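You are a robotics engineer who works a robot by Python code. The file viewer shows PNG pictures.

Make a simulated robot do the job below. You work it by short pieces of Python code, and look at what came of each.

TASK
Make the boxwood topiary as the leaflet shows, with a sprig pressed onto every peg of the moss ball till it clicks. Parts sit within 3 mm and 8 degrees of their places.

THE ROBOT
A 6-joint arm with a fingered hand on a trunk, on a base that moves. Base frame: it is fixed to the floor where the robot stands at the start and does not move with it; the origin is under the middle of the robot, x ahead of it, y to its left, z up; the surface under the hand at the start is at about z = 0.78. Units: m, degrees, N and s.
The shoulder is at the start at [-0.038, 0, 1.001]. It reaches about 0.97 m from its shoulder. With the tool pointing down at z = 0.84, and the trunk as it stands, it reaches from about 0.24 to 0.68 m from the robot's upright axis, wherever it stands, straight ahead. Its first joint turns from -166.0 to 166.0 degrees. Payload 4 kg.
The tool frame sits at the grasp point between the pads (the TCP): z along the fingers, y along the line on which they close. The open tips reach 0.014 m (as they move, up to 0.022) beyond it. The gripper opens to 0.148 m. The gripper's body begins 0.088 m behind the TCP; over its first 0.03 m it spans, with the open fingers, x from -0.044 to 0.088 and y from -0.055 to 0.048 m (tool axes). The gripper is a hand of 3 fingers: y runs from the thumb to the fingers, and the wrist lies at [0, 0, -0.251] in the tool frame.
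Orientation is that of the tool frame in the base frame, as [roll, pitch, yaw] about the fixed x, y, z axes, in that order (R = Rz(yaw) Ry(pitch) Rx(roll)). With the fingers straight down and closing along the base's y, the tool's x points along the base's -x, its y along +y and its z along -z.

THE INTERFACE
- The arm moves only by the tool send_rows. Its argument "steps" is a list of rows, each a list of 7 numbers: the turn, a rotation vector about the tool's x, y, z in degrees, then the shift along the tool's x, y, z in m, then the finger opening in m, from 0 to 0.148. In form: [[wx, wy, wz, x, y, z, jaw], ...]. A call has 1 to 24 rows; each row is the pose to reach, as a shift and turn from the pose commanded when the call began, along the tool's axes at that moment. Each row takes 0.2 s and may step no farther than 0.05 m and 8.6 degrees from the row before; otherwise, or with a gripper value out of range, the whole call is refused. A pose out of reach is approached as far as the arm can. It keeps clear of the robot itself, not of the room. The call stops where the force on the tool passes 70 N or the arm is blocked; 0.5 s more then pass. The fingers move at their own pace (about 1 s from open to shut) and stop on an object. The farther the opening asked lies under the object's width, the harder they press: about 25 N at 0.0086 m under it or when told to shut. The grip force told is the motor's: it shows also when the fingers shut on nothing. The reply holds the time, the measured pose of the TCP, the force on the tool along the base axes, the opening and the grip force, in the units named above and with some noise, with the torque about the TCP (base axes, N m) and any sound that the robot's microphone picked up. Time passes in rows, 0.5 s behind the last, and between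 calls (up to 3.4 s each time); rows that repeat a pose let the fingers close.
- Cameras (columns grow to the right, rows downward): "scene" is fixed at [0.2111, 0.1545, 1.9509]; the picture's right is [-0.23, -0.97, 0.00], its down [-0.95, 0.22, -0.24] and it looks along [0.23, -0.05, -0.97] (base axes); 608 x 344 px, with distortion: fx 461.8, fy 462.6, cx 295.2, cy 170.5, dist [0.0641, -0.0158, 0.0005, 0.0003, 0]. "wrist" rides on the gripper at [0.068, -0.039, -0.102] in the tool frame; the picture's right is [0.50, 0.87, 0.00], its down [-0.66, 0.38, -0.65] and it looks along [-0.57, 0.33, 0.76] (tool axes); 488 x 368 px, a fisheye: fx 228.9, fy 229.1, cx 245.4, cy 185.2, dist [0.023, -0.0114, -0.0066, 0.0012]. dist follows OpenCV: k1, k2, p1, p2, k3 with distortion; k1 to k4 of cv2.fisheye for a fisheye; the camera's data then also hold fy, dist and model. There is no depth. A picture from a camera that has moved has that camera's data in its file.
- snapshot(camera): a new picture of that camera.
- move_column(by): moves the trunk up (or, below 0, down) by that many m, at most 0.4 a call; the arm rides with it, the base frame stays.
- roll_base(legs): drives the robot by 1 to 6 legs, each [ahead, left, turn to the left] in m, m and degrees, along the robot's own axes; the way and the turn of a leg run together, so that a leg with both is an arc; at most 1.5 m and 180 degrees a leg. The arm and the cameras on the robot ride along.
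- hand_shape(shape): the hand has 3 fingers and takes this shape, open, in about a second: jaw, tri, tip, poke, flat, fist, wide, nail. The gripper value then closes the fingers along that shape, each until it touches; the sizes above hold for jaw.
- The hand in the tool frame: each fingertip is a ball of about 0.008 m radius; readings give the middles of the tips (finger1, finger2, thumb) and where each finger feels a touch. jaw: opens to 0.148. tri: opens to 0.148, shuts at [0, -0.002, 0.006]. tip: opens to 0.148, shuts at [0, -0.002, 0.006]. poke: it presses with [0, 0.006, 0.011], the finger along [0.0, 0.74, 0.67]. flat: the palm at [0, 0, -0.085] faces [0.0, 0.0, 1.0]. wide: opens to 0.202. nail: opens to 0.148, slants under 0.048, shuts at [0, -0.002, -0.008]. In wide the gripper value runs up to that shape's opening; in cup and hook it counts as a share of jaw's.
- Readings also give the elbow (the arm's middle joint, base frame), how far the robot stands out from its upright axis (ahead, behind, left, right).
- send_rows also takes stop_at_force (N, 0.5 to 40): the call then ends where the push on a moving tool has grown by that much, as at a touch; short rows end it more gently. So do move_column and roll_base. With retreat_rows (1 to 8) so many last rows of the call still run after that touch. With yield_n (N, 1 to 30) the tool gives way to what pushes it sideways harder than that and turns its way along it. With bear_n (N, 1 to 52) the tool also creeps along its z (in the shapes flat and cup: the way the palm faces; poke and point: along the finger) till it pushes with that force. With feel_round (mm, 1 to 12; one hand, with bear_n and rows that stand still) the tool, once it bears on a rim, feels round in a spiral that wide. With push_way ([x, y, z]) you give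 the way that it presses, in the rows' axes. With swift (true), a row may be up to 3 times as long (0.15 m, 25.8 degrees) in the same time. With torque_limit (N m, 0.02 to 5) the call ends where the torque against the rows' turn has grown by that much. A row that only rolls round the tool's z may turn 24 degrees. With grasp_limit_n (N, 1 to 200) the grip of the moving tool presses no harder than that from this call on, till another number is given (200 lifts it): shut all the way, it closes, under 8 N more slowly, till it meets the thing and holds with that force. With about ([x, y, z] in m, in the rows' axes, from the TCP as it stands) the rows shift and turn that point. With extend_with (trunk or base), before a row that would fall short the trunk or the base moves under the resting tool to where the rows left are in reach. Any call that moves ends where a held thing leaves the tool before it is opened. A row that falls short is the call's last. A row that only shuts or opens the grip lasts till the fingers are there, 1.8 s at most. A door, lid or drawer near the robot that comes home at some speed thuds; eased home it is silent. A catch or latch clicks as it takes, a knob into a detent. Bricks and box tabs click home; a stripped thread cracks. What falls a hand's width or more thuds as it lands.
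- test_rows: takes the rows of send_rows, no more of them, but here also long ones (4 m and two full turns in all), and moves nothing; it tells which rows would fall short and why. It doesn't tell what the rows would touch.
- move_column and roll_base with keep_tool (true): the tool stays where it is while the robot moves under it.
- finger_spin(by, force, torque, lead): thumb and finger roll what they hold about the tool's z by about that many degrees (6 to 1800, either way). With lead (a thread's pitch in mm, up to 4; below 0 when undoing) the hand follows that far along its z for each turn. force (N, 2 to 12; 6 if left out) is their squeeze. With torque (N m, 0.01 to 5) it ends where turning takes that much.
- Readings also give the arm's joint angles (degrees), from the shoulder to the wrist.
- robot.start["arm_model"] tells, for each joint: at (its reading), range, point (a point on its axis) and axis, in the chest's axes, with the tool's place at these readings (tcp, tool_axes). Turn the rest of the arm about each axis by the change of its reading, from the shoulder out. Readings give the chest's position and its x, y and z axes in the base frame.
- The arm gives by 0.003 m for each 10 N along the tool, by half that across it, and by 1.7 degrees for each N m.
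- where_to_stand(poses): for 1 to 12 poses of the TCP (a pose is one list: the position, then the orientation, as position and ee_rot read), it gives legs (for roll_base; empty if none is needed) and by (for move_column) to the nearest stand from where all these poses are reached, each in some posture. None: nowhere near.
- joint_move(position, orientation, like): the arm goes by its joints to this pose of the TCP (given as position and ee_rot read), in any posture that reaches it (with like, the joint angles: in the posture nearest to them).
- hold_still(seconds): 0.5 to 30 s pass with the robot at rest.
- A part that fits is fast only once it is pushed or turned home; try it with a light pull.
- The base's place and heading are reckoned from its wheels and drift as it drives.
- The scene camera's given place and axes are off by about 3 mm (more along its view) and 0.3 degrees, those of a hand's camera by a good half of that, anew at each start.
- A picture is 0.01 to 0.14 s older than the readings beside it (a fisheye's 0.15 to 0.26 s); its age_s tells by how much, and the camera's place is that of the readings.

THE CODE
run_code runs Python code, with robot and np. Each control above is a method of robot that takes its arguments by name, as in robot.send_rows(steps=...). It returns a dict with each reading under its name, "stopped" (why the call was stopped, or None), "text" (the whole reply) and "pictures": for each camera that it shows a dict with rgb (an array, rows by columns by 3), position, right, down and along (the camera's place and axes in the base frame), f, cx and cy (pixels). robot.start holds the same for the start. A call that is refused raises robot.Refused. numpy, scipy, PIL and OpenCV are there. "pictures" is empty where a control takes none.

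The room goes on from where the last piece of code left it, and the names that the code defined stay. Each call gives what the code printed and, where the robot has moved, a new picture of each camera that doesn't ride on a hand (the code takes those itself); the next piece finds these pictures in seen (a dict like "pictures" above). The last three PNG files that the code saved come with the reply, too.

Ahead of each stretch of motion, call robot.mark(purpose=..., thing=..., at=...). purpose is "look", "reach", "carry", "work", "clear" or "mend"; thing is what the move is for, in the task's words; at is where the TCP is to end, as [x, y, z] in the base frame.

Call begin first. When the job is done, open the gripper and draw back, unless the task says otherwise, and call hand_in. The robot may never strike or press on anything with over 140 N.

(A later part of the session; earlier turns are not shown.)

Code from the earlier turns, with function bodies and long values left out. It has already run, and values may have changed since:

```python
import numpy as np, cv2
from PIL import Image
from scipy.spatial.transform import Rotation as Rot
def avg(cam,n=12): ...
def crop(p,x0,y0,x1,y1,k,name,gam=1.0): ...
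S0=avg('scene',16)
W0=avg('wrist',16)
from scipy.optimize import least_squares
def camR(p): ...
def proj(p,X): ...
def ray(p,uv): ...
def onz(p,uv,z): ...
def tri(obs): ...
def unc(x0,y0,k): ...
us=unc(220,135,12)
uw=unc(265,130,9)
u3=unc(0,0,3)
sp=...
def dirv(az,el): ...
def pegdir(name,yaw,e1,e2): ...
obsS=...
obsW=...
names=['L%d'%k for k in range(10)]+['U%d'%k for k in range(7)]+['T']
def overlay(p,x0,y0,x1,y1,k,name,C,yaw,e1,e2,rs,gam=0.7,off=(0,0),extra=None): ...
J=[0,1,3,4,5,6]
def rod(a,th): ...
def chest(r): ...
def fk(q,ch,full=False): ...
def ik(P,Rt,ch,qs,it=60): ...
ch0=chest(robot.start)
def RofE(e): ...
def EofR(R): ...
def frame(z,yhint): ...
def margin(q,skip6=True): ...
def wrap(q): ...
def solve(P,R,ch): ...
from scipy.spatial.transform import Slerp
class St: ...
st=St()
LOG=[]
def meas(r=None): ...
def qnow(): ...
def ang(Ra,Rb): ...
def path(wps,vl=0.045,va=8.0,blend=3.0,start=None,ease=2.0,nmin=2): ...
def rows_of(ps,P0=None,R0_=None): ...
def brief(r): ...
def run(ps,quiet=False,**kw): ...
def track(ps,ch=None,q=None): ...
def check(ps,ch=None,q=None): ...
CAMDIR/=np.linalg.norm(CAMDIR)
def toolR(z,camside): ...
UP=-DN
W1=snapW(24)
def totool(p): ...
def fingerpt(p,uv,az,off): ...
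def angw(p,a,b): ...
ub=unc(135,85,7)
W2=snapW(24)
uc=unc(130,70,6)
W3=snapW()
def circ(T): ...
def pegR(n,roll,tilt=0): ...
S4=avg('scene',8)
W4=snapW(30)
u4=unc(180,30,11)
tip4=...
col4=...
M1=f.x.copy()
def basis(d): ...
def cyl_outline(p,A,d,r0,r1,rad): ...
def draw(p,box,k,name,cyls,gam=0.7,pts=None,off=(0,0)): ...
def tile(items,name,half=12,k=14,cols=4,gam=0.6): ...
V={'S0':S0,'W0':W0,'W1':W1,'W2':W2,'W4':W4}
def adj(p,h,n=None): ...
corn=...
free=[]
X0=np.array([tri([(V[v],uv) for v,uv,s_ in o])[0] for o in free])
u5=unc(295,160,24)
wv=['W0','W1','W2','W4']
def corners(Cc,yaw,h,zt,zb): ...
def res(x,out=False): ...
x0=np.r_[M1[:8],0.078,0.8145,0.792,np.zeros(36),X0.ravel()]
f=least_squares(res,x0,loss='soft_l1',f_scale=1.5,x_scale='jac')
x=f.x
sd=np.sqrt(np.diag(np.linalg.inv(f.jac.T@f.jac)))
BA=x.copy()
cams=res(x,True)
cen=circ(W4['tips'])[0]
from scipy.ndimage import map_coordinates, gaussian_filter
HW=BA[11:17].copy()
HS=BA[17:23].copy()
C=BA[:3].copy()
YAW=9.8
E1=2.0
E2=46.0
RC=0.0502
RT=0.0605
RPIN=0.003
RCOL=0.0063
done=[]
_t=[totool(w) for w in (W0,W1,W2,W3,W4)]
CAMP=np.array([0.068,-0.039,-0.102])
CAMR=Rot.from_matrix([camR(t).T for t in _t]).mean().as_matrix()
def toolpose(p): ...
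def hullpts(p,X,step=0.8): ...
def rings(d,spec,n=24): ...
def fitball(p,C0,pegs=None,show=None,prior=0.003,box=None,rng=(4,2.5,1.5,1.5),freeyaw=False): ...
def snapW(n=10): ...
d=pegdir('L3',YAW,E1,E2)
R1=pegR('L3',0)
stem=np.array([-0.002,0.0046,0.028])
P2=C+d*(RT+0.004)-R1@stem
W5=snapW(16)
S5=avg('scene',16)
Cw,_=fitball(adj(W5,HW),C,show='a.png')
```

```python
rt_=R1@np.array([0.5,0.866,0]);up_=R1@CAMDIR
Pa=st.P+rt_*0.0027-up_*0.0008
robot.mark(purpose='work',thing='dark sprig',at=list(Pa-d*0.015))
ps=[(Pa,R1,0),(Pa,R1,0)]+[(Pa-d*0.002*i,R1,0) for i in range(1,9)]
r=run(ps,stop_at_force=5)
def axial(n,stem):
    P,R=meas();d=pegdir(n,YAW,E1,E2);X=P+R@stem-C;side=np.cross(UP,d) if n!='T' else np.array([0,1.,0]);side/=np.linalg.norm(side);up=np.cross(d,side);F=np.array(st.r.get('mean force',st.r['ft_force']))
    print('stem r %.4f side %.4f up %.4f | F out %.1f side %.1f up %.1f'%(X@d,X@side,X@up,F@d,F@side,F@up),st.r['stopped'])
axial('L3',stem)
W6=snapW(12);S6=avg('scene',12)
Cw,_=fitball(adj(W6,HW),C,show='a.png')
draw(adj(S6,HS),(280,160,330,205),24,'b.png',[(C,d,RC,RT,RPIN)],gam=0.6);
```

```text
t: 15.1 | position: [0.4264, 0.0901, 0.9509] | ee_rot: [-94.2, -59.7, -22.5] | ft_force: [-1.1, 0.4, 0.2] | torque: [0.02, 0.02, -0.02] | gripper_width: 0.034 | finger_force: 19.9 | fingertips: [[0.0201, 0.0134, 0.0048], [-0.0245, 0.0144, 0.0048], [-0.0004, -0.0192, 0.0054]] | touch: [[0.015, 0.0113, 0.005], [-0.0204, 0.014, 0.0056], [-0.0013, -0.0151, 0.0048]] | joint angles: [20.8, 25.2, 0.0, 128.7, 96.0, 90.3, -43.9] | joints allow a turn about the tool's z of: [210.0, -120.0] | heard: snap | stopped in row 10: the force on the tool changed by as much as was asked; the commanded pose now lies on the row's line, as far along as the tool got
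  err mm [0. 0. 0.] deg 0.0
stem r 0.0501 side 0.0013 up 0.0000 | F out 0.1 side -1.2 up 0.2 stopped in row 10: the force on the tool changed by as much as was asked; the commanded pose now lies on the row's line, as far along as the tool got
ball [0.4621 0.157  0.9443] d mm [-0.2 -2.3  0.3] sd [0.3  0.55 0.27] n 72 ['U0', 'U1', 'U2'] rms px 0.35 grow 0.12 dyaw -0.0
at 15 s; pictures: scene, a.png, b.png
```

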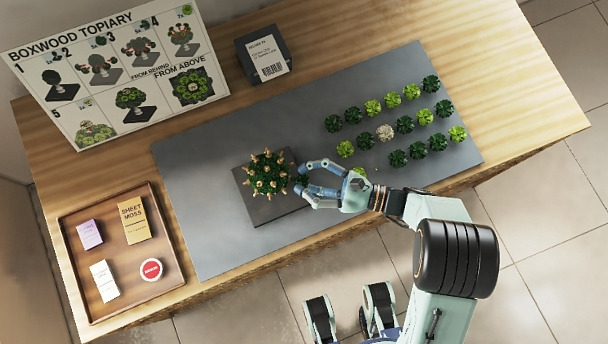

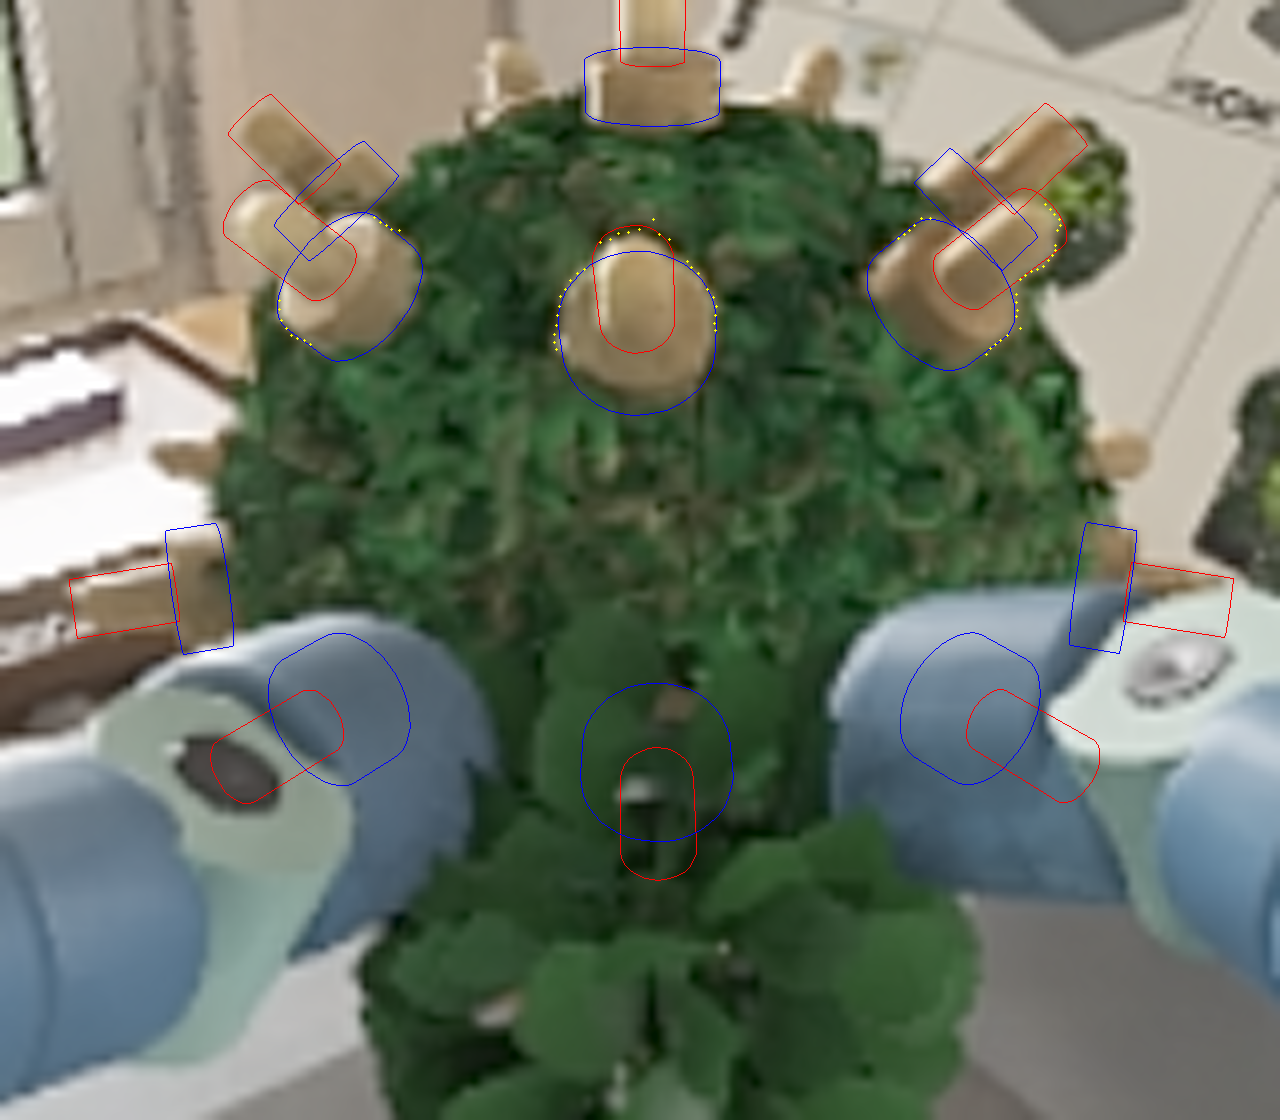

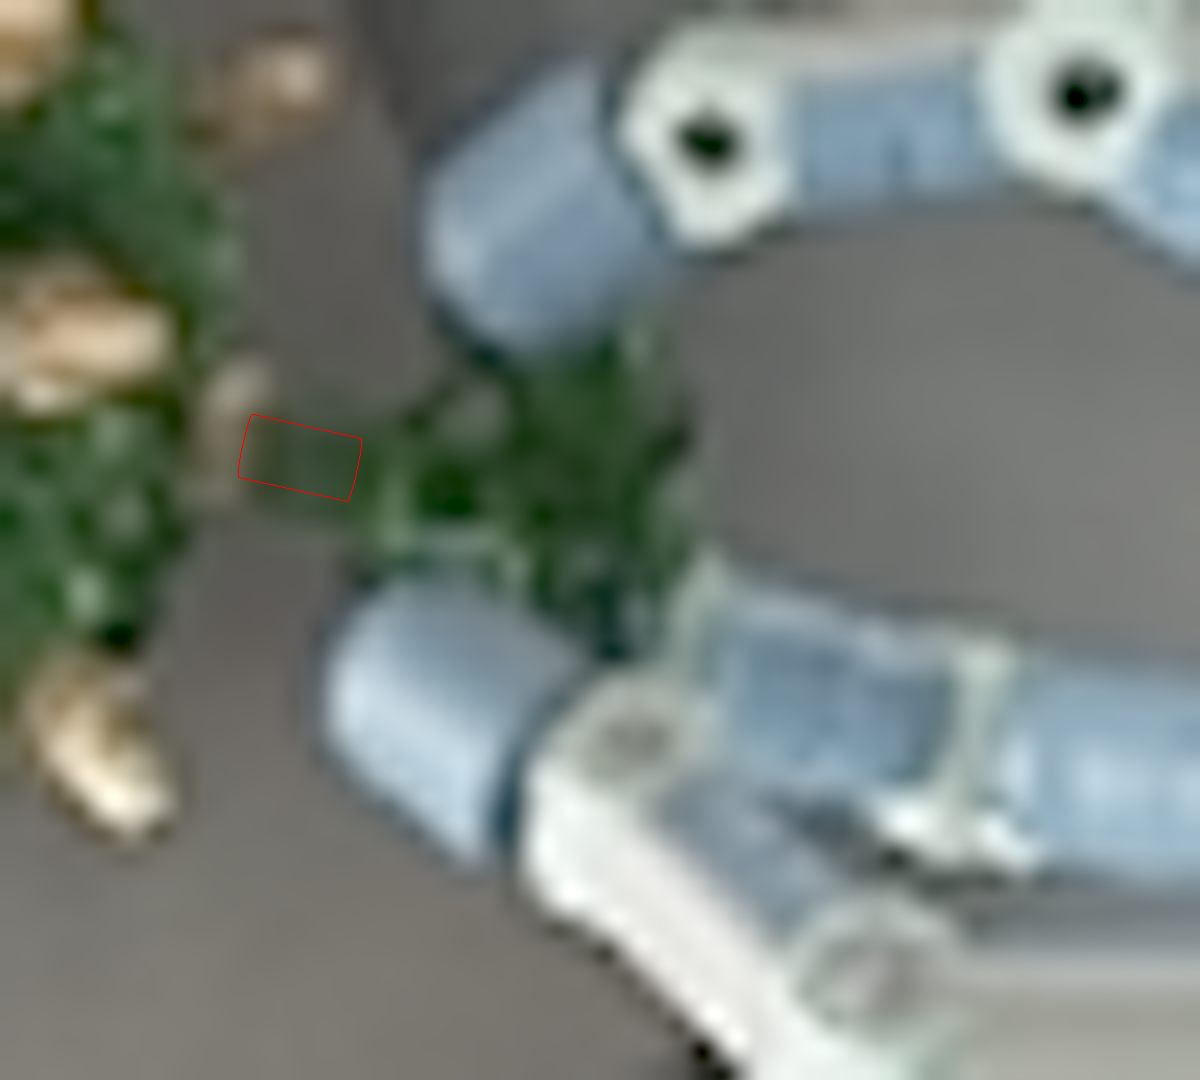

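```python
st.P=W6['P'].copy(); st.R=R1
Pb=st.P+d*0.001
r=run([(Pb,R1,0)]*3,stop_at_force=3)
axial('L3',stem)
S7=avg('scene',12)
draw(adj(S7,HS),(280,160,330,205),24,'b.png',[(C,d,RC,RT,RPIN)],gam=0.6);
def plinth_shift(Sa,Sb,box=(228,140,300,230),mask=None):
    a=cv2.cvtColor(Sa['rgb'],cv2.COLOR_RGB2GRAY);b=cv2.cvtColor(Sb['rgb'],cv2.COLOR_RGB2GRAY);out=[]
    for u,v in [(230,169),(254,226),(288,146),(312,201)]:
        A=a[v-7:v+8,u-7:u+8];B=b[v-7:v+8,u-7:u+8]
        try:
            cc,M=cv2.findTransformECC(A,B,np.eye(2,3,dtype=np.float32),cv2.MOTION_TRANSLATION,(3,50,1e-5),None,3);out.append((round(float(M[0,2]),2),round(float(M[1,2]),2),round(cc,3)))
        except Exception: out.append(None)
    print('plinth corners px',out)
plinth_shift(S0,S7)
```

```text
t: 16.1 | position: [0.4264, 0.0901, 0.9511] | ee_rot: [-94.1, -59.6, -22.4] | ft_force: [-1.5, 1.1, -1.4] | torque: [0.0, 0.01, -0.01] | gripper_width: 0.0341 | finger_force: 19.2 | fingertips: [[0.0201, 0.0134, 0.0048], [-0.0245, 0.0144, 0.0048], [-0.0004, -0.0192, 0.0054]] | touch: [[0.0145, 0.0122, 0.0046], [-0.0212, 0.0145, 0.0047], [-0.0013, -0.0156, 0.0055]] | joint angles: [20.8, 25.2, 0.0, 128.7, 95.9, 90.3, -43.9] | joints allow a turn about the tool's z of: [210.0, -120.0] | stopped in row 2: the force on the tool changed by as much as was asked; the commanded pose now lies on the row's line, as far along as the tool got
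  err mm [0. 0. 0.] deg 0.0
stem r 0.0501 side 0.0012 up 0.0002 | F out -0.4 side -1.8 up -1.4 stopped in row 2: the force on the tool changed by as much as was asked; the commanded pose now lies on the row's line, as far along as the tool got
plinth corners px [(0.16, -0.05, 0.991), (0.0, -0.05, 0.999), (0.08, 0.01, 0.98), None]
at 16 s; pictures: scene, b.png
```

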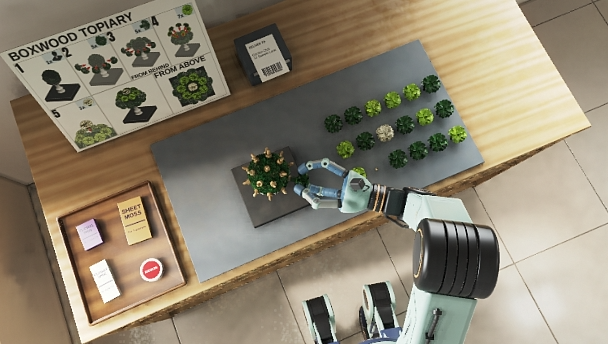

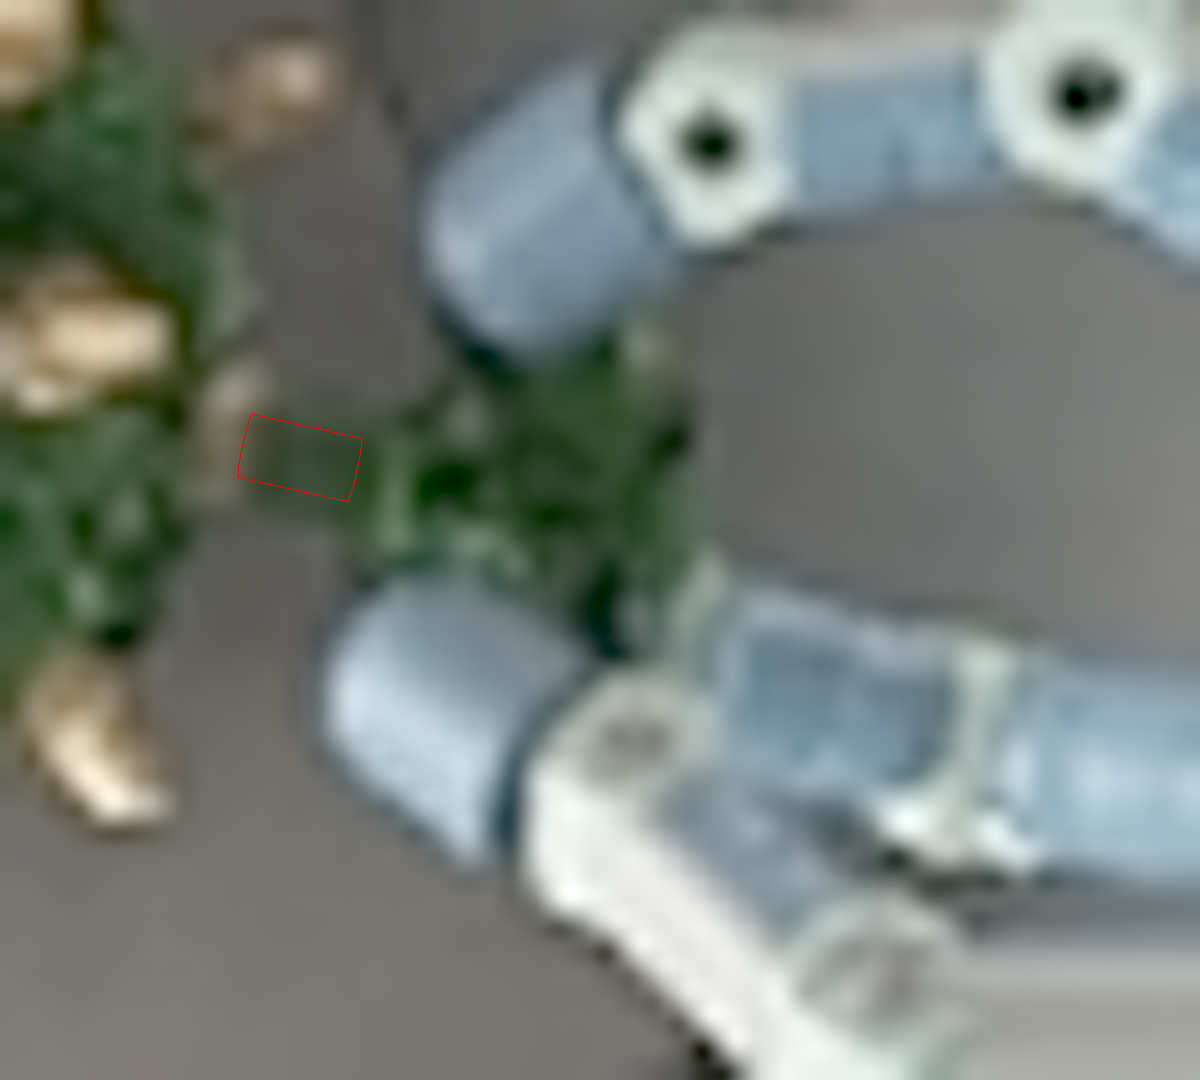

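```python
done=['L3']
print('W2 f1',[fingerpt(W2,u3(*a),30,0.010) for a in [(1031,373),(1176,484)]],'thumb',[fingerpt(W2,u3(*a),270,0.010) for a in [(475,402),(283,478)]])
print('W4 f1',[fingerpt(W4,u3(*a),30,0.010) for a in [(941,406),(1095,493)]],'thumb',[fingerpt(W4,u3(*a),270,0.010) for a in [(583,448),(382,491)]])
# sprig map from scene pictures: green/cream mask centroids
def blobs(S,guess,z=0.812):
    cam=adj(S,HS);im=S['rgb'];out=[]
    for g in guess:
        c=proj(cam,np.r_[g,z])[0]
        for it in range(3):
            yy,xx=np.mgrid[int(c[1])-13:int(c[1])+15,int(c[0])-13:int(c[0])+15];pt=im[yy,xx];rr=np.hypot(xx-c[0],yy-c[1])
            sat=(pt[...,1]-pt[...,2])/(pt.sum(2)+20); core=np.median(sat[rr<7]); bg=np.median(sat[(rr>11)&(rr<13)])
            w=np.clip((sat-bg)/(core-bg)*2-0.4,0,1)*(rr<11.5); w[rr<6]=1; c=np.array([(w*xx).sum(),(w*yy).sum()])/w.sum()
        out.append(onz(cam,c,z)[0][:2])
    return np.array(out)
ex=dirv(9.5,0)[:2];ey=dirv(99.5,0)[:2]
keys=[(i,j) for i in range(3) for j in range(6)]
g0=np.array([np.array([0.4477,-0.1141])+ex*0.0757*i-ey*0.0558*(j-1) for i,j in keys])
B0=blobs(S0,g0);B7=blobs(S4,g0)
for k_,a,b,g in zip(keys,B0,B7,g0): print(k_,a,b,((a-g)*1e3).round(1),((b-g)*1e3).round(1))
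crop(S4,315,65,480,195,8,'a.png',0.7)
```

```text
W2 f1 [array([ 0.0576, -0.0134]), array([ 0.0641, -0.0461])] thumb [array([ 0.0484, -0.0146]), array([ 0.0639, -0.0446])]
W4 f1 [array([ 0.0415, -0.0129]), array([ 0.0537, -0.0437])] thumb [array([ 0.0319, -0.0181]), array([ 0.0533, -0.0434])]
(0, 0) [ 0.4381 -0.0587] [ 0.4362 -0.0604] [-0.4  0.4] [-2.3 -1.4]
(0, 1) [ 0.4477 -0.113 ] [ 0.446  -0.1259] [-0.   1.1] [ -1.7 -11.8]
(0, 2) [ 0.456  -0.1618] [ 0.4571 -0.1686] [-0.9  7.3] [0.2 0.5]
(0, 3) [ 0.4705 -0.227 ] [ 0.4665 -0.2247] [ 4.4 -2.8] [ 0.4 -0.5]
(0, 4) [ 0.476  -0.2794] [ 0.4762 -0.2797] [ 0.7 -0.2] [ 0.9 -0.5]
(0, 5) [ 0.4856 -0.3252] [ 0.4853 -0.3343] [1.1 9. ] [ 0.8 -0.1]
(1, 0) [ 0.5122 -0.0457] [ 0.5123 -0.0456] [-0.9  0.9] [-0.8  1. ]
(1, 1) [ 0.5216 -0.1003] [ 0.5215 -0.1004] [-0.8  1.3] [-0.9  1.2]
(1, 2) [ 0.5308 -0.1558] [ 0.5305 -0.1556] [-0.8  0.8] [-1.  1.]
(1, 3) [ 0.5407 -0.2116] [ 0.5407 -0.2116] [-0.1  0.1] [-0.1  0.1]
(1, 4) [ 0.5491 -0.2666] [ 0.5492 -0.2666] [-0.9  0.2] [-0.8  0.1]
(1, 5) [ 0.5596 -0.3223] [ 0.5598 -0.3223] [ 0.4 -0.5] [ 0.6 -0.6]
(2, 0) [ 0.5866 -0.0321] [ 0.5868 -0.0323] [-1.2  2. ] [-1.1  1.8]
(2, 1) [ 0.5954 -0.0879] [ 0.5954 -0.0878] [-1.7  1.2] [-1.6  1.3]
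(2, 2) [ 0.6042 -0.1434] [ 0.6042 -0.1434] [-2.   0.7] [-2.1  0.8]
(2, 3) [ 0.6135 -0.1989] [ 0.6135 -0.1989] [-1.9  0.3] [-1.9  0.2]
(2, 4) [ 0.6229 -0.2543] [ 0.6229 -0.2543] [-1.8 -0.1] [-1.7 -0.1]
(2, 5) [ 0.6336 -0.3098] [ 0.6336 -0.3099] [-0.2 -0.6] [-0.2 -0.6]
at 16 s; pictures: a.png
```

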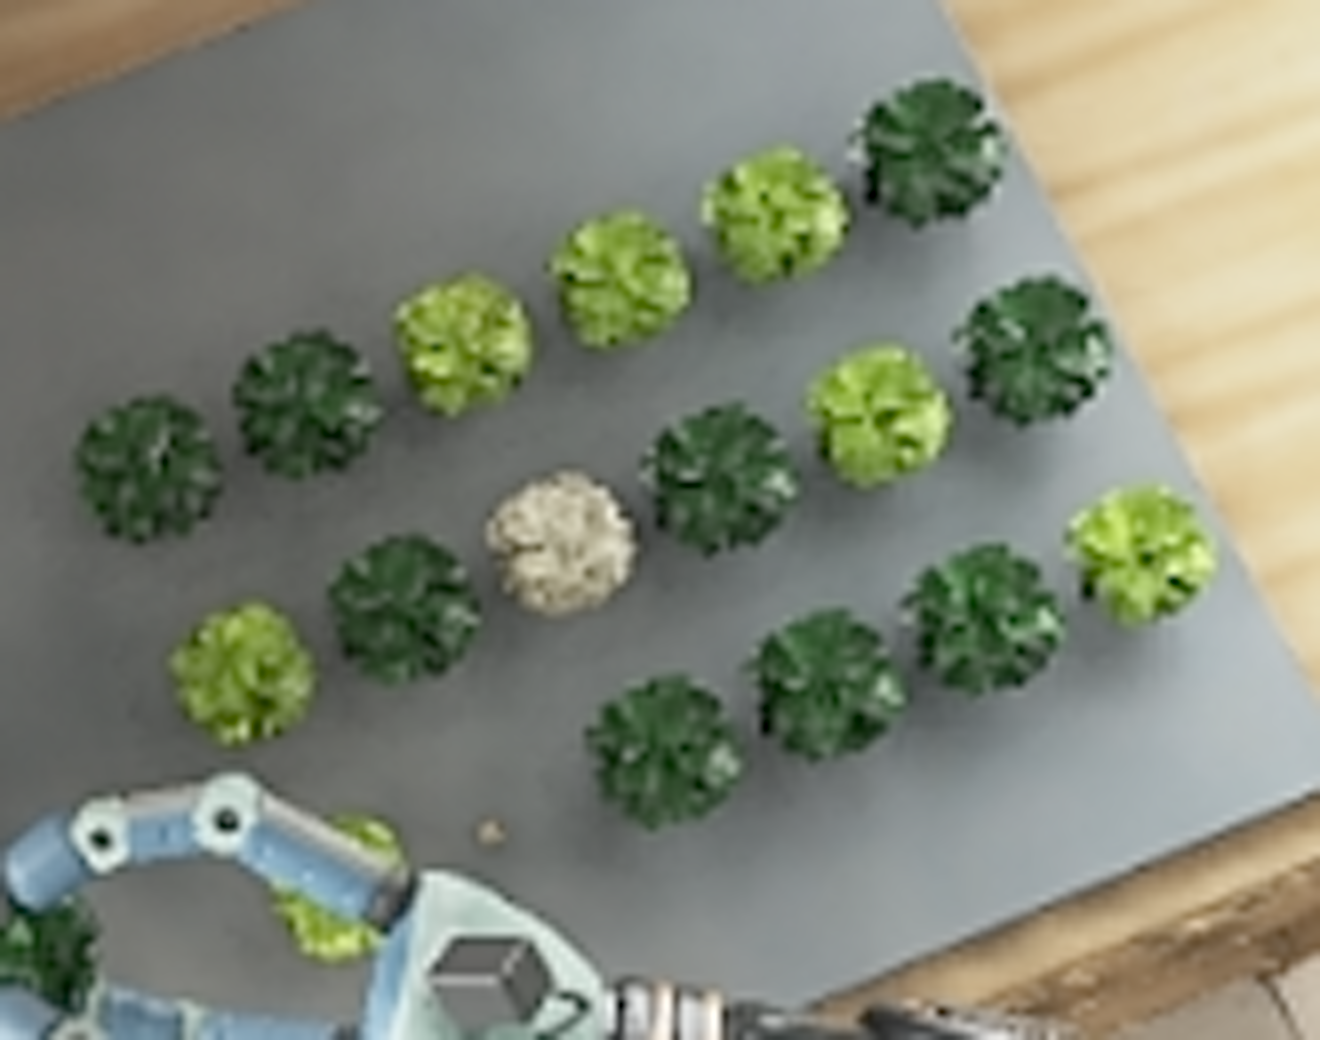

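```python
kind={}
for i,row in enumerate(['LDDDDL','LDCDLD','DDLLLD']):
    for j,c in enumerate(row): kind[(i,j)]=c
Bm={k_:b for k_,b in zip(keys,B7)};Bm[(0,0)]=B0[0];Bm[(0,1)]=B0[1]
def gridf(x,k_): return x[:2]+dirv(x[2],0)[:2]*x[3]*k_[0]-dirv(x[2]+90,0)[:2]*x[4]*(k_[1]-1)
f=least_squares(lambda x:np.concatenate([gridf(x,k_)+(x[5:7] if kind[k_]!='D' else 0)-Bm[k_] for k_ in keys]),[0.4477,-0.114,9.8,0.075,0.056,0,0]);print(f.x,np.std(f.fun))
GR=f.x.copy()
im=S4['rgb'][163:175,370:382];w=np.clip(im[...,0]-im[...,2]-np.median(im[...,0]-im[...,2])-4,0,None);yy,xx=np.mgrid[163:175,370:382];pc=np.array([(w*xx).sum(),(w*yy).sum()])/w.sum();print(pc,onz(adj(S4,HS),pc,0.794),onz(adj(S4,HS),pc,0.798))
crop(S4,364,157,388,181,30,'a.png',0.7)
# hand model
def fingerpts(r):
    dj=np.array([np.interp(r,[0.008,0.025,0.042,0.082],[0.026,0.041,0.055,0.079]),np.interp(r,[0.025,0.082],[-0.014,-0.018])])
    mj=np.array([np.interp(r,[0.008,0.025,0.042,0.082],[0.048,0.056,0.064,0.068]),-0.046])
    return np.array([[r,0.006],dj,mj,[0.037,-0.092]])
def handsph(jaw):
    r=max(jaw/2+0.008,0.0245);F=fingerpts(r);S=[]
    for az in (30,150,270):
        e=dirv(az,0)
        for k_,(ra,rb) in enumerate([(0.008,0.010),(0.010,0.011),(0.011,0.012)]):
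            for t in np.linspace(0,1,5)[:-1]:
                q=F[k_]*(1-t)+F[k_+1]*t;S.append(np.r_[e*q[0]+[0,0,q[1]],ra+(rb-ra)*t])
    S+=[[0,0,-0.115,0.05],[0,0,-0.15,0.045],[0,0,-0.19,0.04],[0,0,-0.22,0.045],[0,0,-0.251,0.06],[0.068,-0.039,-0.108,0.024],[0.045,-0.026,-0.115,0.028]]
    return np.array(S)
onmat=set(keys)-{(0,1)}
ZM=0.7908;ZH=0.8128;RH=RC+0.022
def sprigpos(k_): return np.r_[gridf(GR,k_),ZH]
LA=np.array([0.6675,0.627,0.785]);LB=np.array([0.7385,0.211,0.7858]);LU=np.array([0.155,0.026,0.254])
def obstacles(skip=()):
    O=[];N=[]
    O.append(np.r_[C,0.048]);N.append('ball')
    for n in names:
        d=pegdir(n,YAW,E1,E2)
        if n in skip: continue
        if n in done: O.append(np.r_[C+d*RH,0.0197]);N.append('s'+n)
        else: O+=[np.r_[C+d*0.058,0.0035],np.r_[C+d*0.048,0.007]];N+=[n,n]
    O+=[np.r_[C-[0,0,0.03],0.05],np.r_[C-[0,0,0.08],0.025],np.r_[C-[0,0,0.115],0.025]];N+=['urn']*3
    for k_ in onmat:
        if k_ not in skip: O.append(np.r_[sprigpos(k_),0.0197]);N.append(str(k_))
    return np.array(O),N
def boxd(X,c,Rb,h):
    q=np.abs((X-c)@Rb)-h;return np.linalg.norm(np.maximum(q,0),axis=1)+np.minimum(q.max(1),0)
def boxes():
    Ry=rod(UP,np.radians(9.8));e=(LA-LB)/np.linalg.norm(LA-LB);u=LU/np.linalg.norm(LU)
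    return [('plinth',np.r_[C[:2],0.8025],rod(UP,np.radians(YAW)),[0.079,0.079,0.012]),('mat',np.array([0.59,0.05,0.39]),Ry,[0.29,0.72,ZM-0.39]),
     ('leaflet',(LA+LB+LU)/2,np.c_[e,u,np.cross(e,u)],[0.211,0.15,0.003]),('printer',np.array([0.815,0.098,0.825]),Ry,[0.06,0.06,0.045]),('wall',np.array([1.0,0.2,1.2]),Ry,[0.09,1.5,1.]),('tray',np.array([0.36,0.54,0.79]),Ry,[0.16,0.125,0.025])]
def clear(ps,Q=None,ch=None,skip=(),held=None,top=5,verbose=True):
    O,N=obstacles(skip);best={};ch=ch or chest(st.r)
    for i,(P,R,j) in enumerate(ps):
        H=handsph(j)
        if held is not None: H=np.vstack([H,np.r_[held[0],0.0197],np.r_[held[0]-held[1]*0.017,0.007]])
        X=P+H[:,:3]@R.T;rad=H[:,3]
        if Q is not None:
            pts=fk(Q[i],ch,True)[2];A=np.array([pts[2]*(1-t)+pts[3]*t for t in (0,.5)]+[pts[3]*(1-t)+pts[4]*t for t in np.linspace(0,1,6)]+[pts[1]*(1-t)+pts[2]*t for t in (0.3,0.6)]);X=np.vstack([X,A]);rad=np.r_[rad,[0.065]*len(A)]
        D=np.linalg.norm(X[:,None]-O[None,:,:3],axis=2)-rad[:,None]-O[None,:,3]
        c=[(n,D[:,k_].min(),int(D[:,k_].argmin())) for k_,n in enumerate(N)]
        for n,c_,Rb,h in boxes():
            dd=boxd(X,c_,Rb,np.array(h))-rad;c.append((n,dd.min(),int(dd.argmin())))
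        for n,dd,a in c:
            if n not in best or dd<best[n][0]: best[n]=(dd,i,a)
    L=sorted(best.items(),key=lambda x:x[1][0])[:top]
    if verbose: print('clear mm:',[(n,round(float(v[0])*1e3,1),'row%d/s%d'%v[1:]) for n,v in L])
    return L
def pickR(azw,tau,roll=0):
    """tool leaning tau toward azimuth azw; camera at roll from the wrist's low side"""
    a=dirv(azw,0);t=np.radians(tau);z=-(UP*np.cos(t)+a*np.sin(t));w=a*np.cos(t)-UP*np.sin(t)
    return toolR(z,rod(z,np.radians(roll))@w)
def placeR(n,a_t,ref_t,psi):
    """tool rotation with the sprig's axis a_t on peg n and the tool vector ref_t swung psi about it from up"""
    d=pegdir(n,YAW,E1,E2);up=UP-d*d[2] if n!='T' else np.array([-1.,0,0]);up=rod(d,np.radians(psi))@(up/np.linalg.norm(up))
    u=ref_t-a_t*(ref_t@a_t);u/=np.linalg.norm(u)
    return np.c_[d,up,np.cross(d,up)]@np.c_[a_t,u,np.cross(a_t,u)].T
Rg=pickR(189.8,25);a_t=Rg.T@UP;h_t=np.array([0,0,0.010])
Pg=sprigpos((0,2))-Rg@h_t;print(solve(Pg,Rg,ch0)[0]);clear([(Pg,Rg,0.056)],skip=[(0,2)])
d=pegdir('L4',YAW,E1,E2)
for psi in (-30,-20,0,20,30):
    R=placeR('L4',a_t,CAMDIR,psi);P=C+d*RH-R@h_t;o=solve(P,R,ch0);print(psi,o[0][0].round(),o[0][1].round());clear([(P,R,0.044)],skip=['L4'],top=3)
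```

```text
[ 0.4479 -0.1133  9.6762  0.0749  0.0562 -0.0006  0.    ] 0.0003323701976399246
[375.941  168.5099] [[ 0.448  -0.1127  0.794 ]] [[ 0.4471 -0.1118  0.798 ]]
(np.float64(28.163853140257288), array([  26.8626,   17.2474,  118.8361,   57.8627,   22.8628, -147.3945]))
clear mm: [('(0, 3)', 2.6, 'row0/s25'), ('mat', 10.0, 'row0/s0'), ('(1, 2)', 20.2, 'row0/s12'), ('(1, 1)', 46.0, 'row0/s12'), ('(1, 3)', 46.2, 'row0/s12')]
-30 11.0 [  13.   39.   74. -128. -104. -164.]
clear mm: [('L5', 11.4, 'row0/s0'), ('sL3', 11.5, 'row0/s24'), ('ball', 19.7, 'row0/s0')]
-20 16.0 [13. 36. 78. 53. 99.  5.]
clear mm: [('sL3', 6.6, 'row0/s24'), ('L5', 12.1, 'row0/s0'), ('ball', 19.7, 'row0/s0')]
0 24.0 [  15.   31.   87. -123.  -91.  164.]
clear mm: [('sL3', -3.1, 'row0/s24'), ('L5', 16.8, 'row0/s0'), ('ball', 19.7, 'row0/s24')]
20 29.0 [  17.   27.   96. -117.  -86.  140.]
clear mm: [('sL3', -10.1, 'row0/s24'), ('ball', 19.7, 'row0/s0'), ('U2', 23.4, 'row0/s0')]
30 31.0 [  17.   26.  100. -113.  -84.  128.]
clear mm: [('sL3', -11.5, 'row0/s25'), ('ball', 19.7, 'row0/s24'), ('U2', 21.0, 'row0/s0')]
at 16 s; pictures: a.png
```

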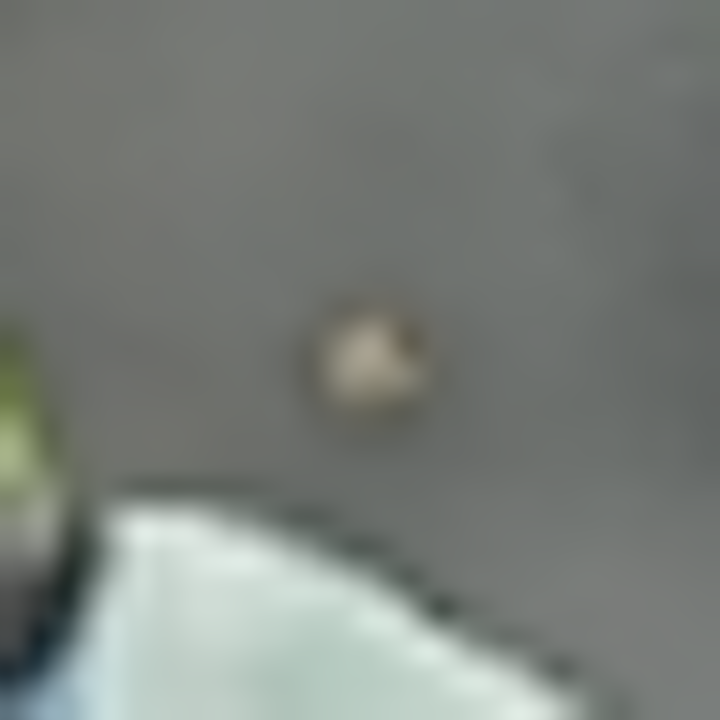

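```python
def slerp(Ra,Rb,t): return Slerp([0,1],Rot.from_matrix([Ra,Rb]))(t).as_matrix()
key=(0,2);Rg=pickR(105,25);a_t=Rg.T@UP;h_t=np.array([0,0,0.009]);Pg=sprigpos(key)-Rg@h_t
clear([(Pg,Rg,0.056)],skip=[key])
d=pegdir('L3',YAW,E1,E2)
P0=st.P.copy();R0c=st.R.copy()
ps=[(P0,R0c,0.05)]+path([(P0+d*0.05,R0c,0.052),(np.array([0.43,-0.07,0.96]),slerp(R0c,Rg,0.55),0.056),(Pg-Rg[:,2]*0.075,Rg,0.056),(Pg-Rg[:,2]*0.03,Rg,0.056)],start=(P0,R0c,0.05),vl=0.04)
Q=check(ps);clear(ps,Q,skip=['L3']);print(robot.test_rows(steps=rows_of(ps))['text'])
R=placeR('L4',a_t,CAMDIR,-20);d4=pegdir('L4',YAW,E1,E2);P=C+d4*RH-R@h_t
ps2=path([(Pg+[0,0,0.05],Rg,0.035),(P+d4*0.07+[0,0,0.0],slerp(Rg,R,0.8),0.035),(P+d4*0.03,R,0.035)],start=(Pg,Rg,0.035))
Q2=check(ps2,q=ik(Pg,Rg,ch0,Q[-1])[0]);clear(ps2,Q2,skip=[key],held=(h_t,a_t));
```

```text
clear mm: [('(0, 3)', 3.2, 'row0/s12'), ('mat', 9.1, 'row0/s0'), ('(1, 1)', 10.1, 'row0/s5'), ('(1, 2)', 20.6, 'row0/s2'), ('(0, 0)', 30.4, 'row0/s41')]
rows 20 ik err 0.0 margins [133.  91.  18.  68.  23. 128.] max dq [ 4.4  3.3  2.9 13.   4.5 10.2] end [  7.  17. 111. -38.  38.  38.]
clear mm: [('urn', 15.2, 'row0/s12'), ('(0, 2)', 21.1, 'row19/s0'), ('L2', 21.4, 'row0/s24'), ('L4', 21.5, 'row0/s0'), ('ball', 21.7, 'row0/s12')]
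every row is in reach
fingertips at the last pose, as now bent (base frame): [[0.471, -0.14, 0.839], [0.46, -0.181, 0.856], [0.435, -0.151, 0.839]]
rows 15 ik err 0.0 margins [148.  80.  37. 112.  13. 134.] max dq [ 1.   3.   5.2 13.1  6.9 11. ] end [ 16.  38.  75.  52. 102.   5.]
clear mm: [('mat', 8.4, 'row0/s44'), ('(0, 3)', 14.5, 'row0/s12'), ('L4', 16.7, 'row14/s44'), ('sL3', 21.6, 'row14/s43'), ('(1, 1)', 22.2, 'row0/s5')]
at 16 s; pictures: scene
```

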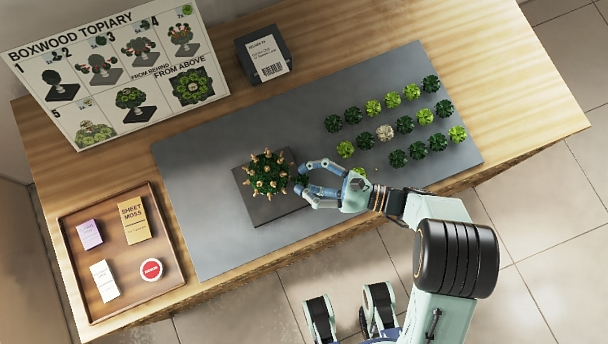

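```python
def release(back,jaw=0.05,thing='dark sprig',dist=0.035):
    P0=st.P.copy();R=st.R.copy();robot.mark(purpose='clear',thing=thing,at=list(P0+back*dist))
    return run([(P0,R,jaw)]+[(P0+back*dist*t,R,jaw) for t in (0.12,0.5,1.0)])
r=release(d)
Wr1=snapW(12)
ps=path([(P0+d*0.06,R0c,0.053),(np.array([0.43,-0.07,0.96]),slerp(R0c,Rg,0.55),0.056),(Pg-Rg[:,2]*0.075,Rg,0.056),(Pg-Rg[:,2]*0.03,Rg,0.056)],vl=0.04)
Q=check(ps);L=clear(ps,Q)
assert L[0][1][0]>0.005
robot.mark(purpose='reach',thing='dark sprig',at=list(Pg))
r=run(ps)
W8=snapW(12);S8=avg('scene',12)
print(W8['Pall']-st.P)
crop(Wr1,160,20,330,220,6,'a.png',0.7)
draw(adj(W8,HW),(120,60,370,280),5,'b.png',[(sprigpos(k_)*[1,1,0],UP,ZM,ZM+0.01,0.003) for k_ in [(0,1)]]+[(sprigpos(k_)*[1,1,0],UP,ZH-0.01,ZH+0.012,0.0197) for k_ in [(0,2),(0,3)]])
crop(S8,220,135,320,235,10,'c.png',0.7)
```

```text
t: 18.0 | position: [0.4122, 0.0581, 0.952] | ee_rot: [-94.3, -59.5, -22.5] | ft_force: [-0.5, -0.9, -1.0] | torque: [-0.01, -0.02, -0.02] | gripper_width: 0.0497 | finger_force: 0.1 | fingertips: [[0.0278, 0.0166, 0.0058], [-0.0286, 0.0164, 0.0064], [0.0007, -0.033, 0.0063]] | joint angles: [26.1, 25.1, 0.0, 128.9, 91.2, 92.6, -43.8] | joints allow a turn about the tool's z of: [210.0, -120.0]
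  err mm [ 1.2 -0.6 -0.3] deg 0.31
rows 18 ik err 0.0 margins [132.  91.  18.  75.  22. 128.] max dq [ 3.2  3.4  2.9 13.3  4.7 10.5] end [  7.  17. 111. -38.  38.  38.]
clear mm: [('(0, 2)', 21.1, 'row17/s0'), ('(1, 1)', 23.2, 'row17/s4'), ('sL3', 26.1, 'row0/s12'), ('(0, 3)', 31.0, 'row17/s12'), ('(1, 2)', 33.7, 'row17/s0')]
t: 22.2 | position: [0.4532, -0.1543, 0.8461] | ee_rot: [167.0, 21.3, 72.5] | ft_force: [-0.3, -0.5, -0.2] | torque: [0.02, 0.02, 0.0] | gripper_width: 0.0545 | finger_force: 0.1 | fingertips: [[0.0313, 0.0166, 0.0057], [-0.0314, 0.0169, 0.006], [-0.0005, -0.0364, 0.0059]] | joint angles: [6.8, 17.4, 0.0, 110.6, -37.3, 37.4, 37.9] | joints allow a turn about the tool's z of: [130.0, -210.0]
  err mm [ 0.1 -1.6 -2. ] deg 0.21
[[ 0.0001 -0.0016 -0.002 ]
 [ 0.0002 -0.0016 -0.0009]
 [-0.0001 -0.0014 -0.0021]]
at 22 s; pictures: scene, a.png, b.png, c.png
```

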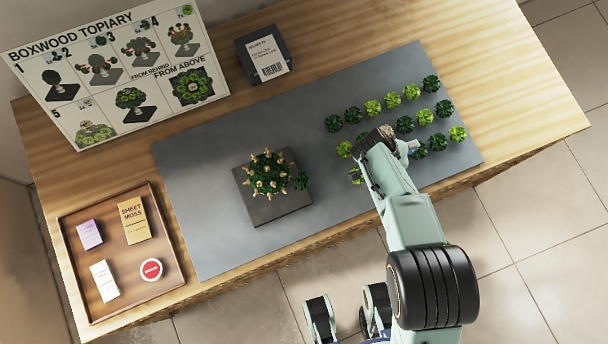

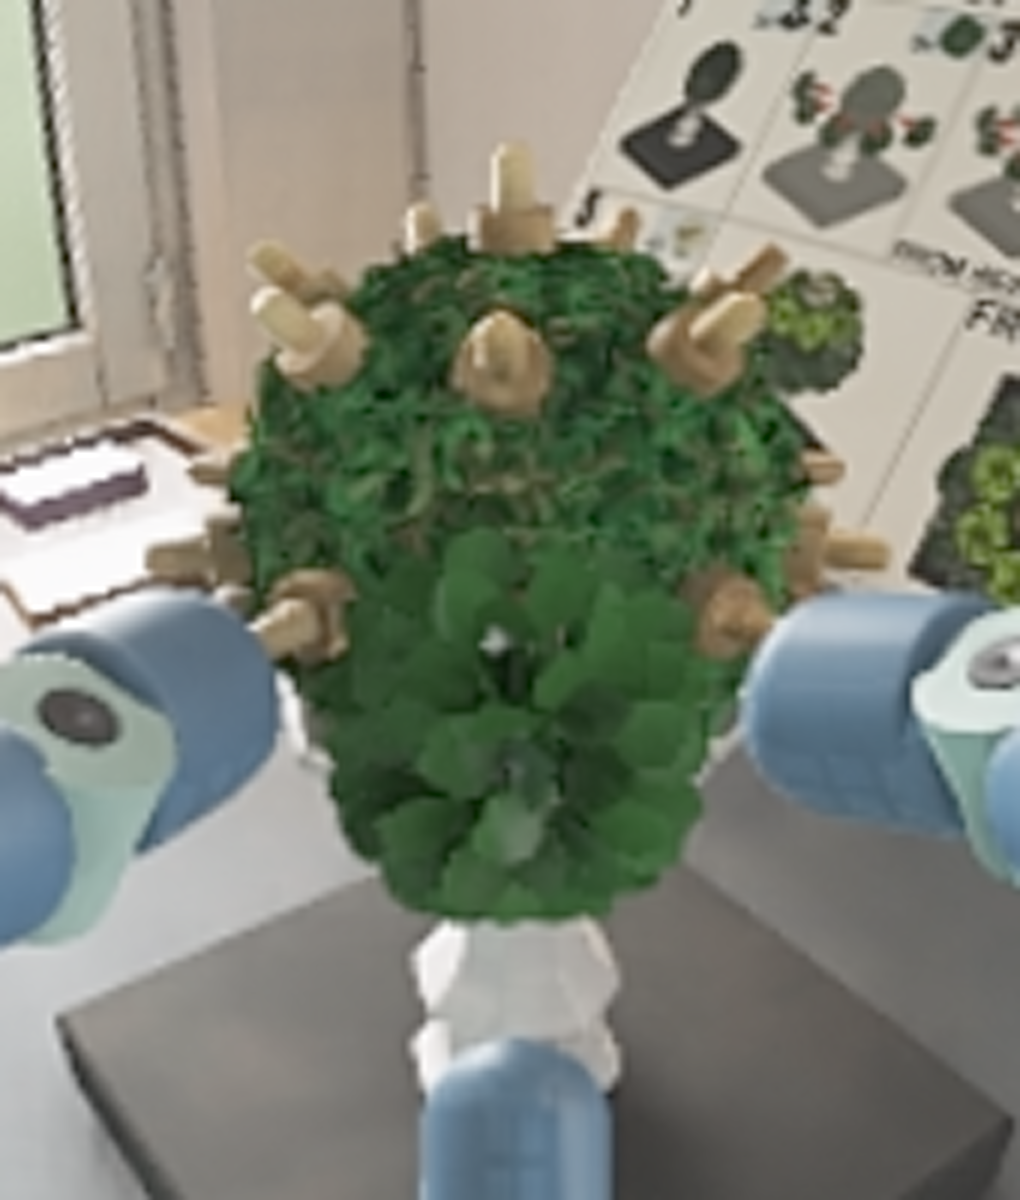

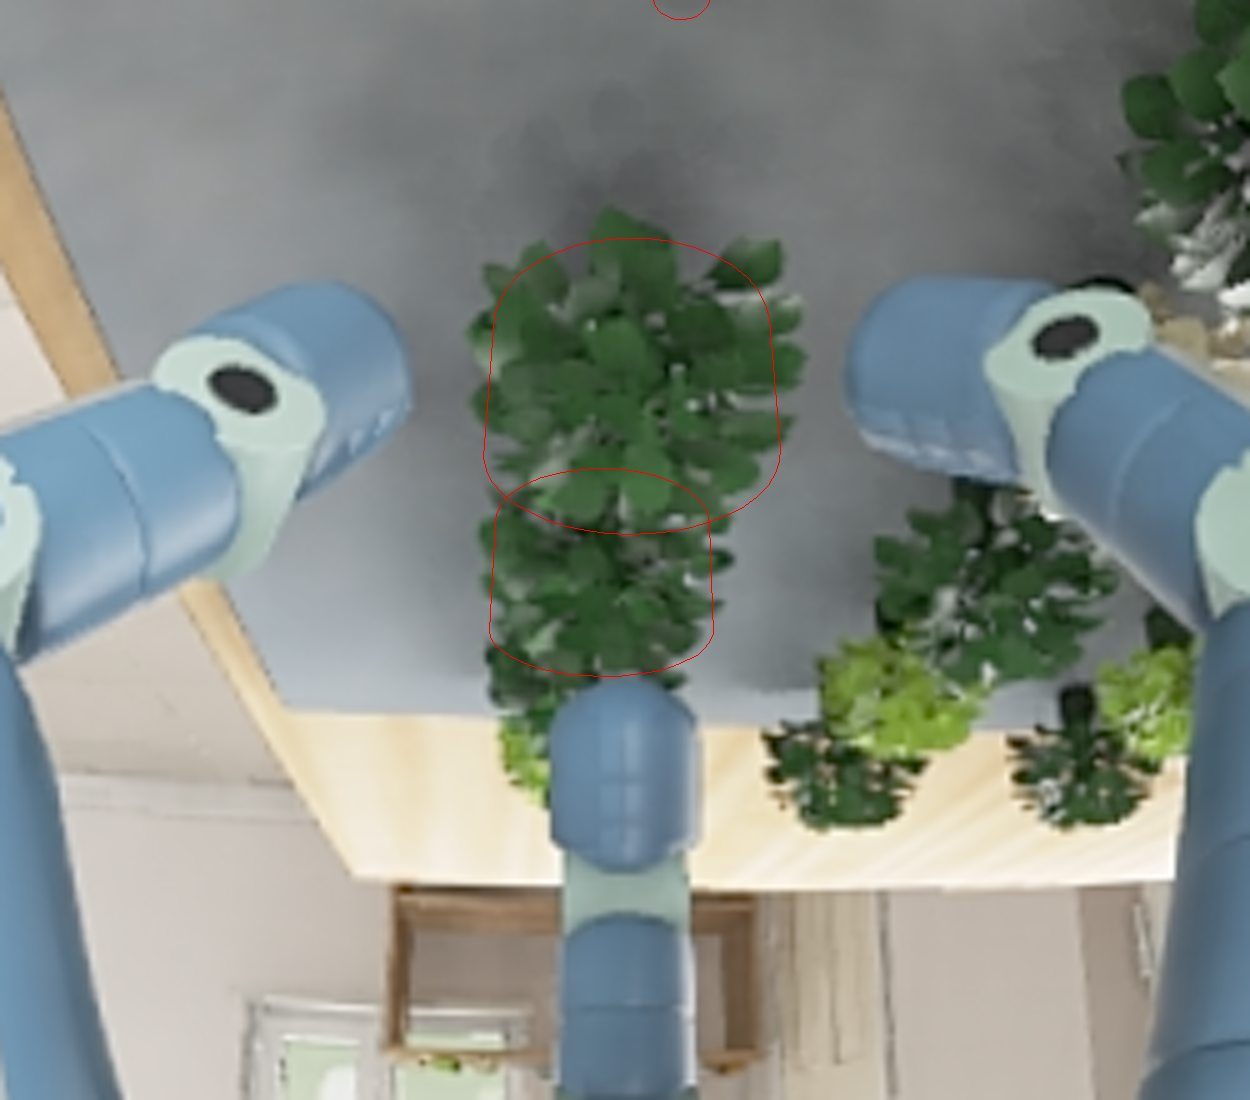

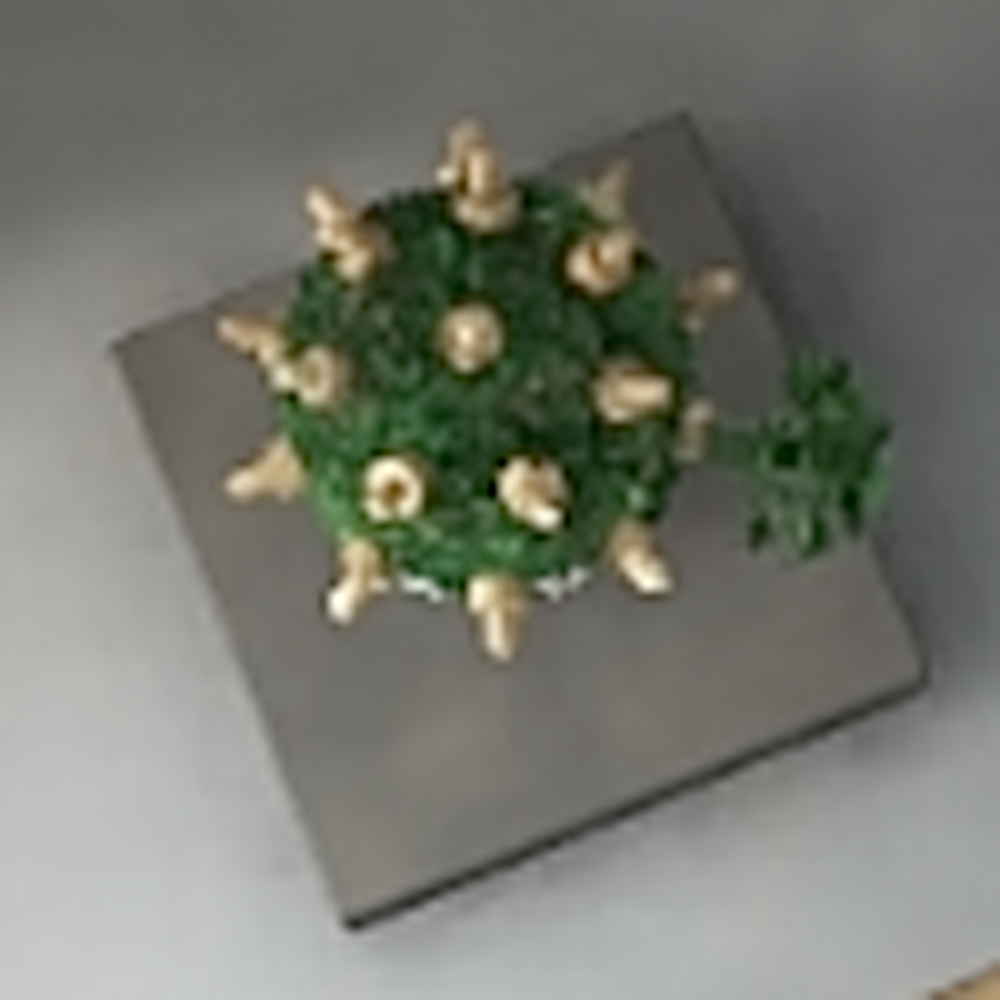

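```python
def pest():
    P,R=meas();return (P+fk(qnow(),chest(st.r))[0])/2
err=W8['P']-st.P
ps=path([(Pg-err*0.8,Rg,0.056)],vl=0.012)
r=run(ps);print('at',pest()-Pg)
W9=snapW(12)
r=run([(st.P,st.R,0.0)]*2,grasp_limit_n=7)
W10=snapW(12)
def contacts(key):
    P=W10['P'] if False else pest();R=meas()[1];T=np.array(st.r['fingertips']);c=sprigpos(key)
    for t,u in zip(T,st.r.get('touch',[None]*3)):
        X=P+R@t-c;s='tip rho %.4f z %.4f dist %.4f'%(np.hypot(*X[:2]),X[2],np.linalg.norm(X))
        if u is not None and len(u)==3:
            U=P+R@np.array(u)-c;n=X-U;s+=' | touch rho %.4f z %.4f normal elev %.0f'%(np.hypot(*U[:2]),U[2],np.degrees(np.arcsin(n[2]/np.linalg.norm(n))))
        print(s)
contacts(key)
crop(W9,150,90,340,240,7,'a.png',0.6);crop(W10,150,90,340,240,7,'b.png',0.6)
```

```text
t: 23.7 | position: [0.4556, -0.1646, 0.8221] | ee_rot: [167.0, 21.3, 72.5] | ft_force: [0.5, -0.4, 0.3] | torque: [-0.02, -0.05, 0.0] | gripper_width: 0.0545 | finger_force: 0.0 | fingertips: [[0.0313, 0.0166, 0.0057], [-0.0314, 0.0169, 0.006], [-0.0005, -0.0364, 0.0059]] | joint angles: [8.0, 20.4, 0.0, 110.6, -39.6, 34.5, 39.9] | joints allow a turn about the tool's z of: [130.0, -210.0]
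  err mm [-0.7 -0.8 -0.2] deg 0.21
at [-0.0012  0.0005  0.0009]
t: 25.1 | position: [0.4557, -0.1647, 0.8221] | ee_rot: [167.0, 21.3, 72.5] | ft_force: [0.5, -0.6, -0.5] | mean force: [-0.11, 0.06, 0.03] | torque: [-0.01, -0.02, -0.02] | gripper_width: 0.034 | finger_force: 7.0 | fingertips: [[0.0222, 0.0128, 0.0063], [-0.0226, 0.0133, 0.0043], [0.0001, -0.0225, 0.0065]] | touch: [[0.017, 0.0115, 0.0071], [-0.0182, 0.0101, 0.0069], [0.001, -0.0173, 0.0062]] | joint angles: [8.0, 20.4, 0.0, 110.6, -39.6, 34.5, 39.9] | joints allow a turn about the tool's z of: [130.0, -210.0]
  err mm [-0.6 -0.9 -0.2] deg 0.21
tip rho 0.0251 z -0.0020 dist 0.0252 | touch rho 0.0200 z -0.0011 normal elev -9
tip rho 0.0211 z 0.0162 dist 0.0266 | touch rho 0.0173 z 0.0116 normal elev 50
tip rho 0.0237 z -0.0016 dist 0.0238 | touch rho 0.0187 z -0.0005 normal elev -11
at 25 s; pictures: scene, a.png, b.png
```

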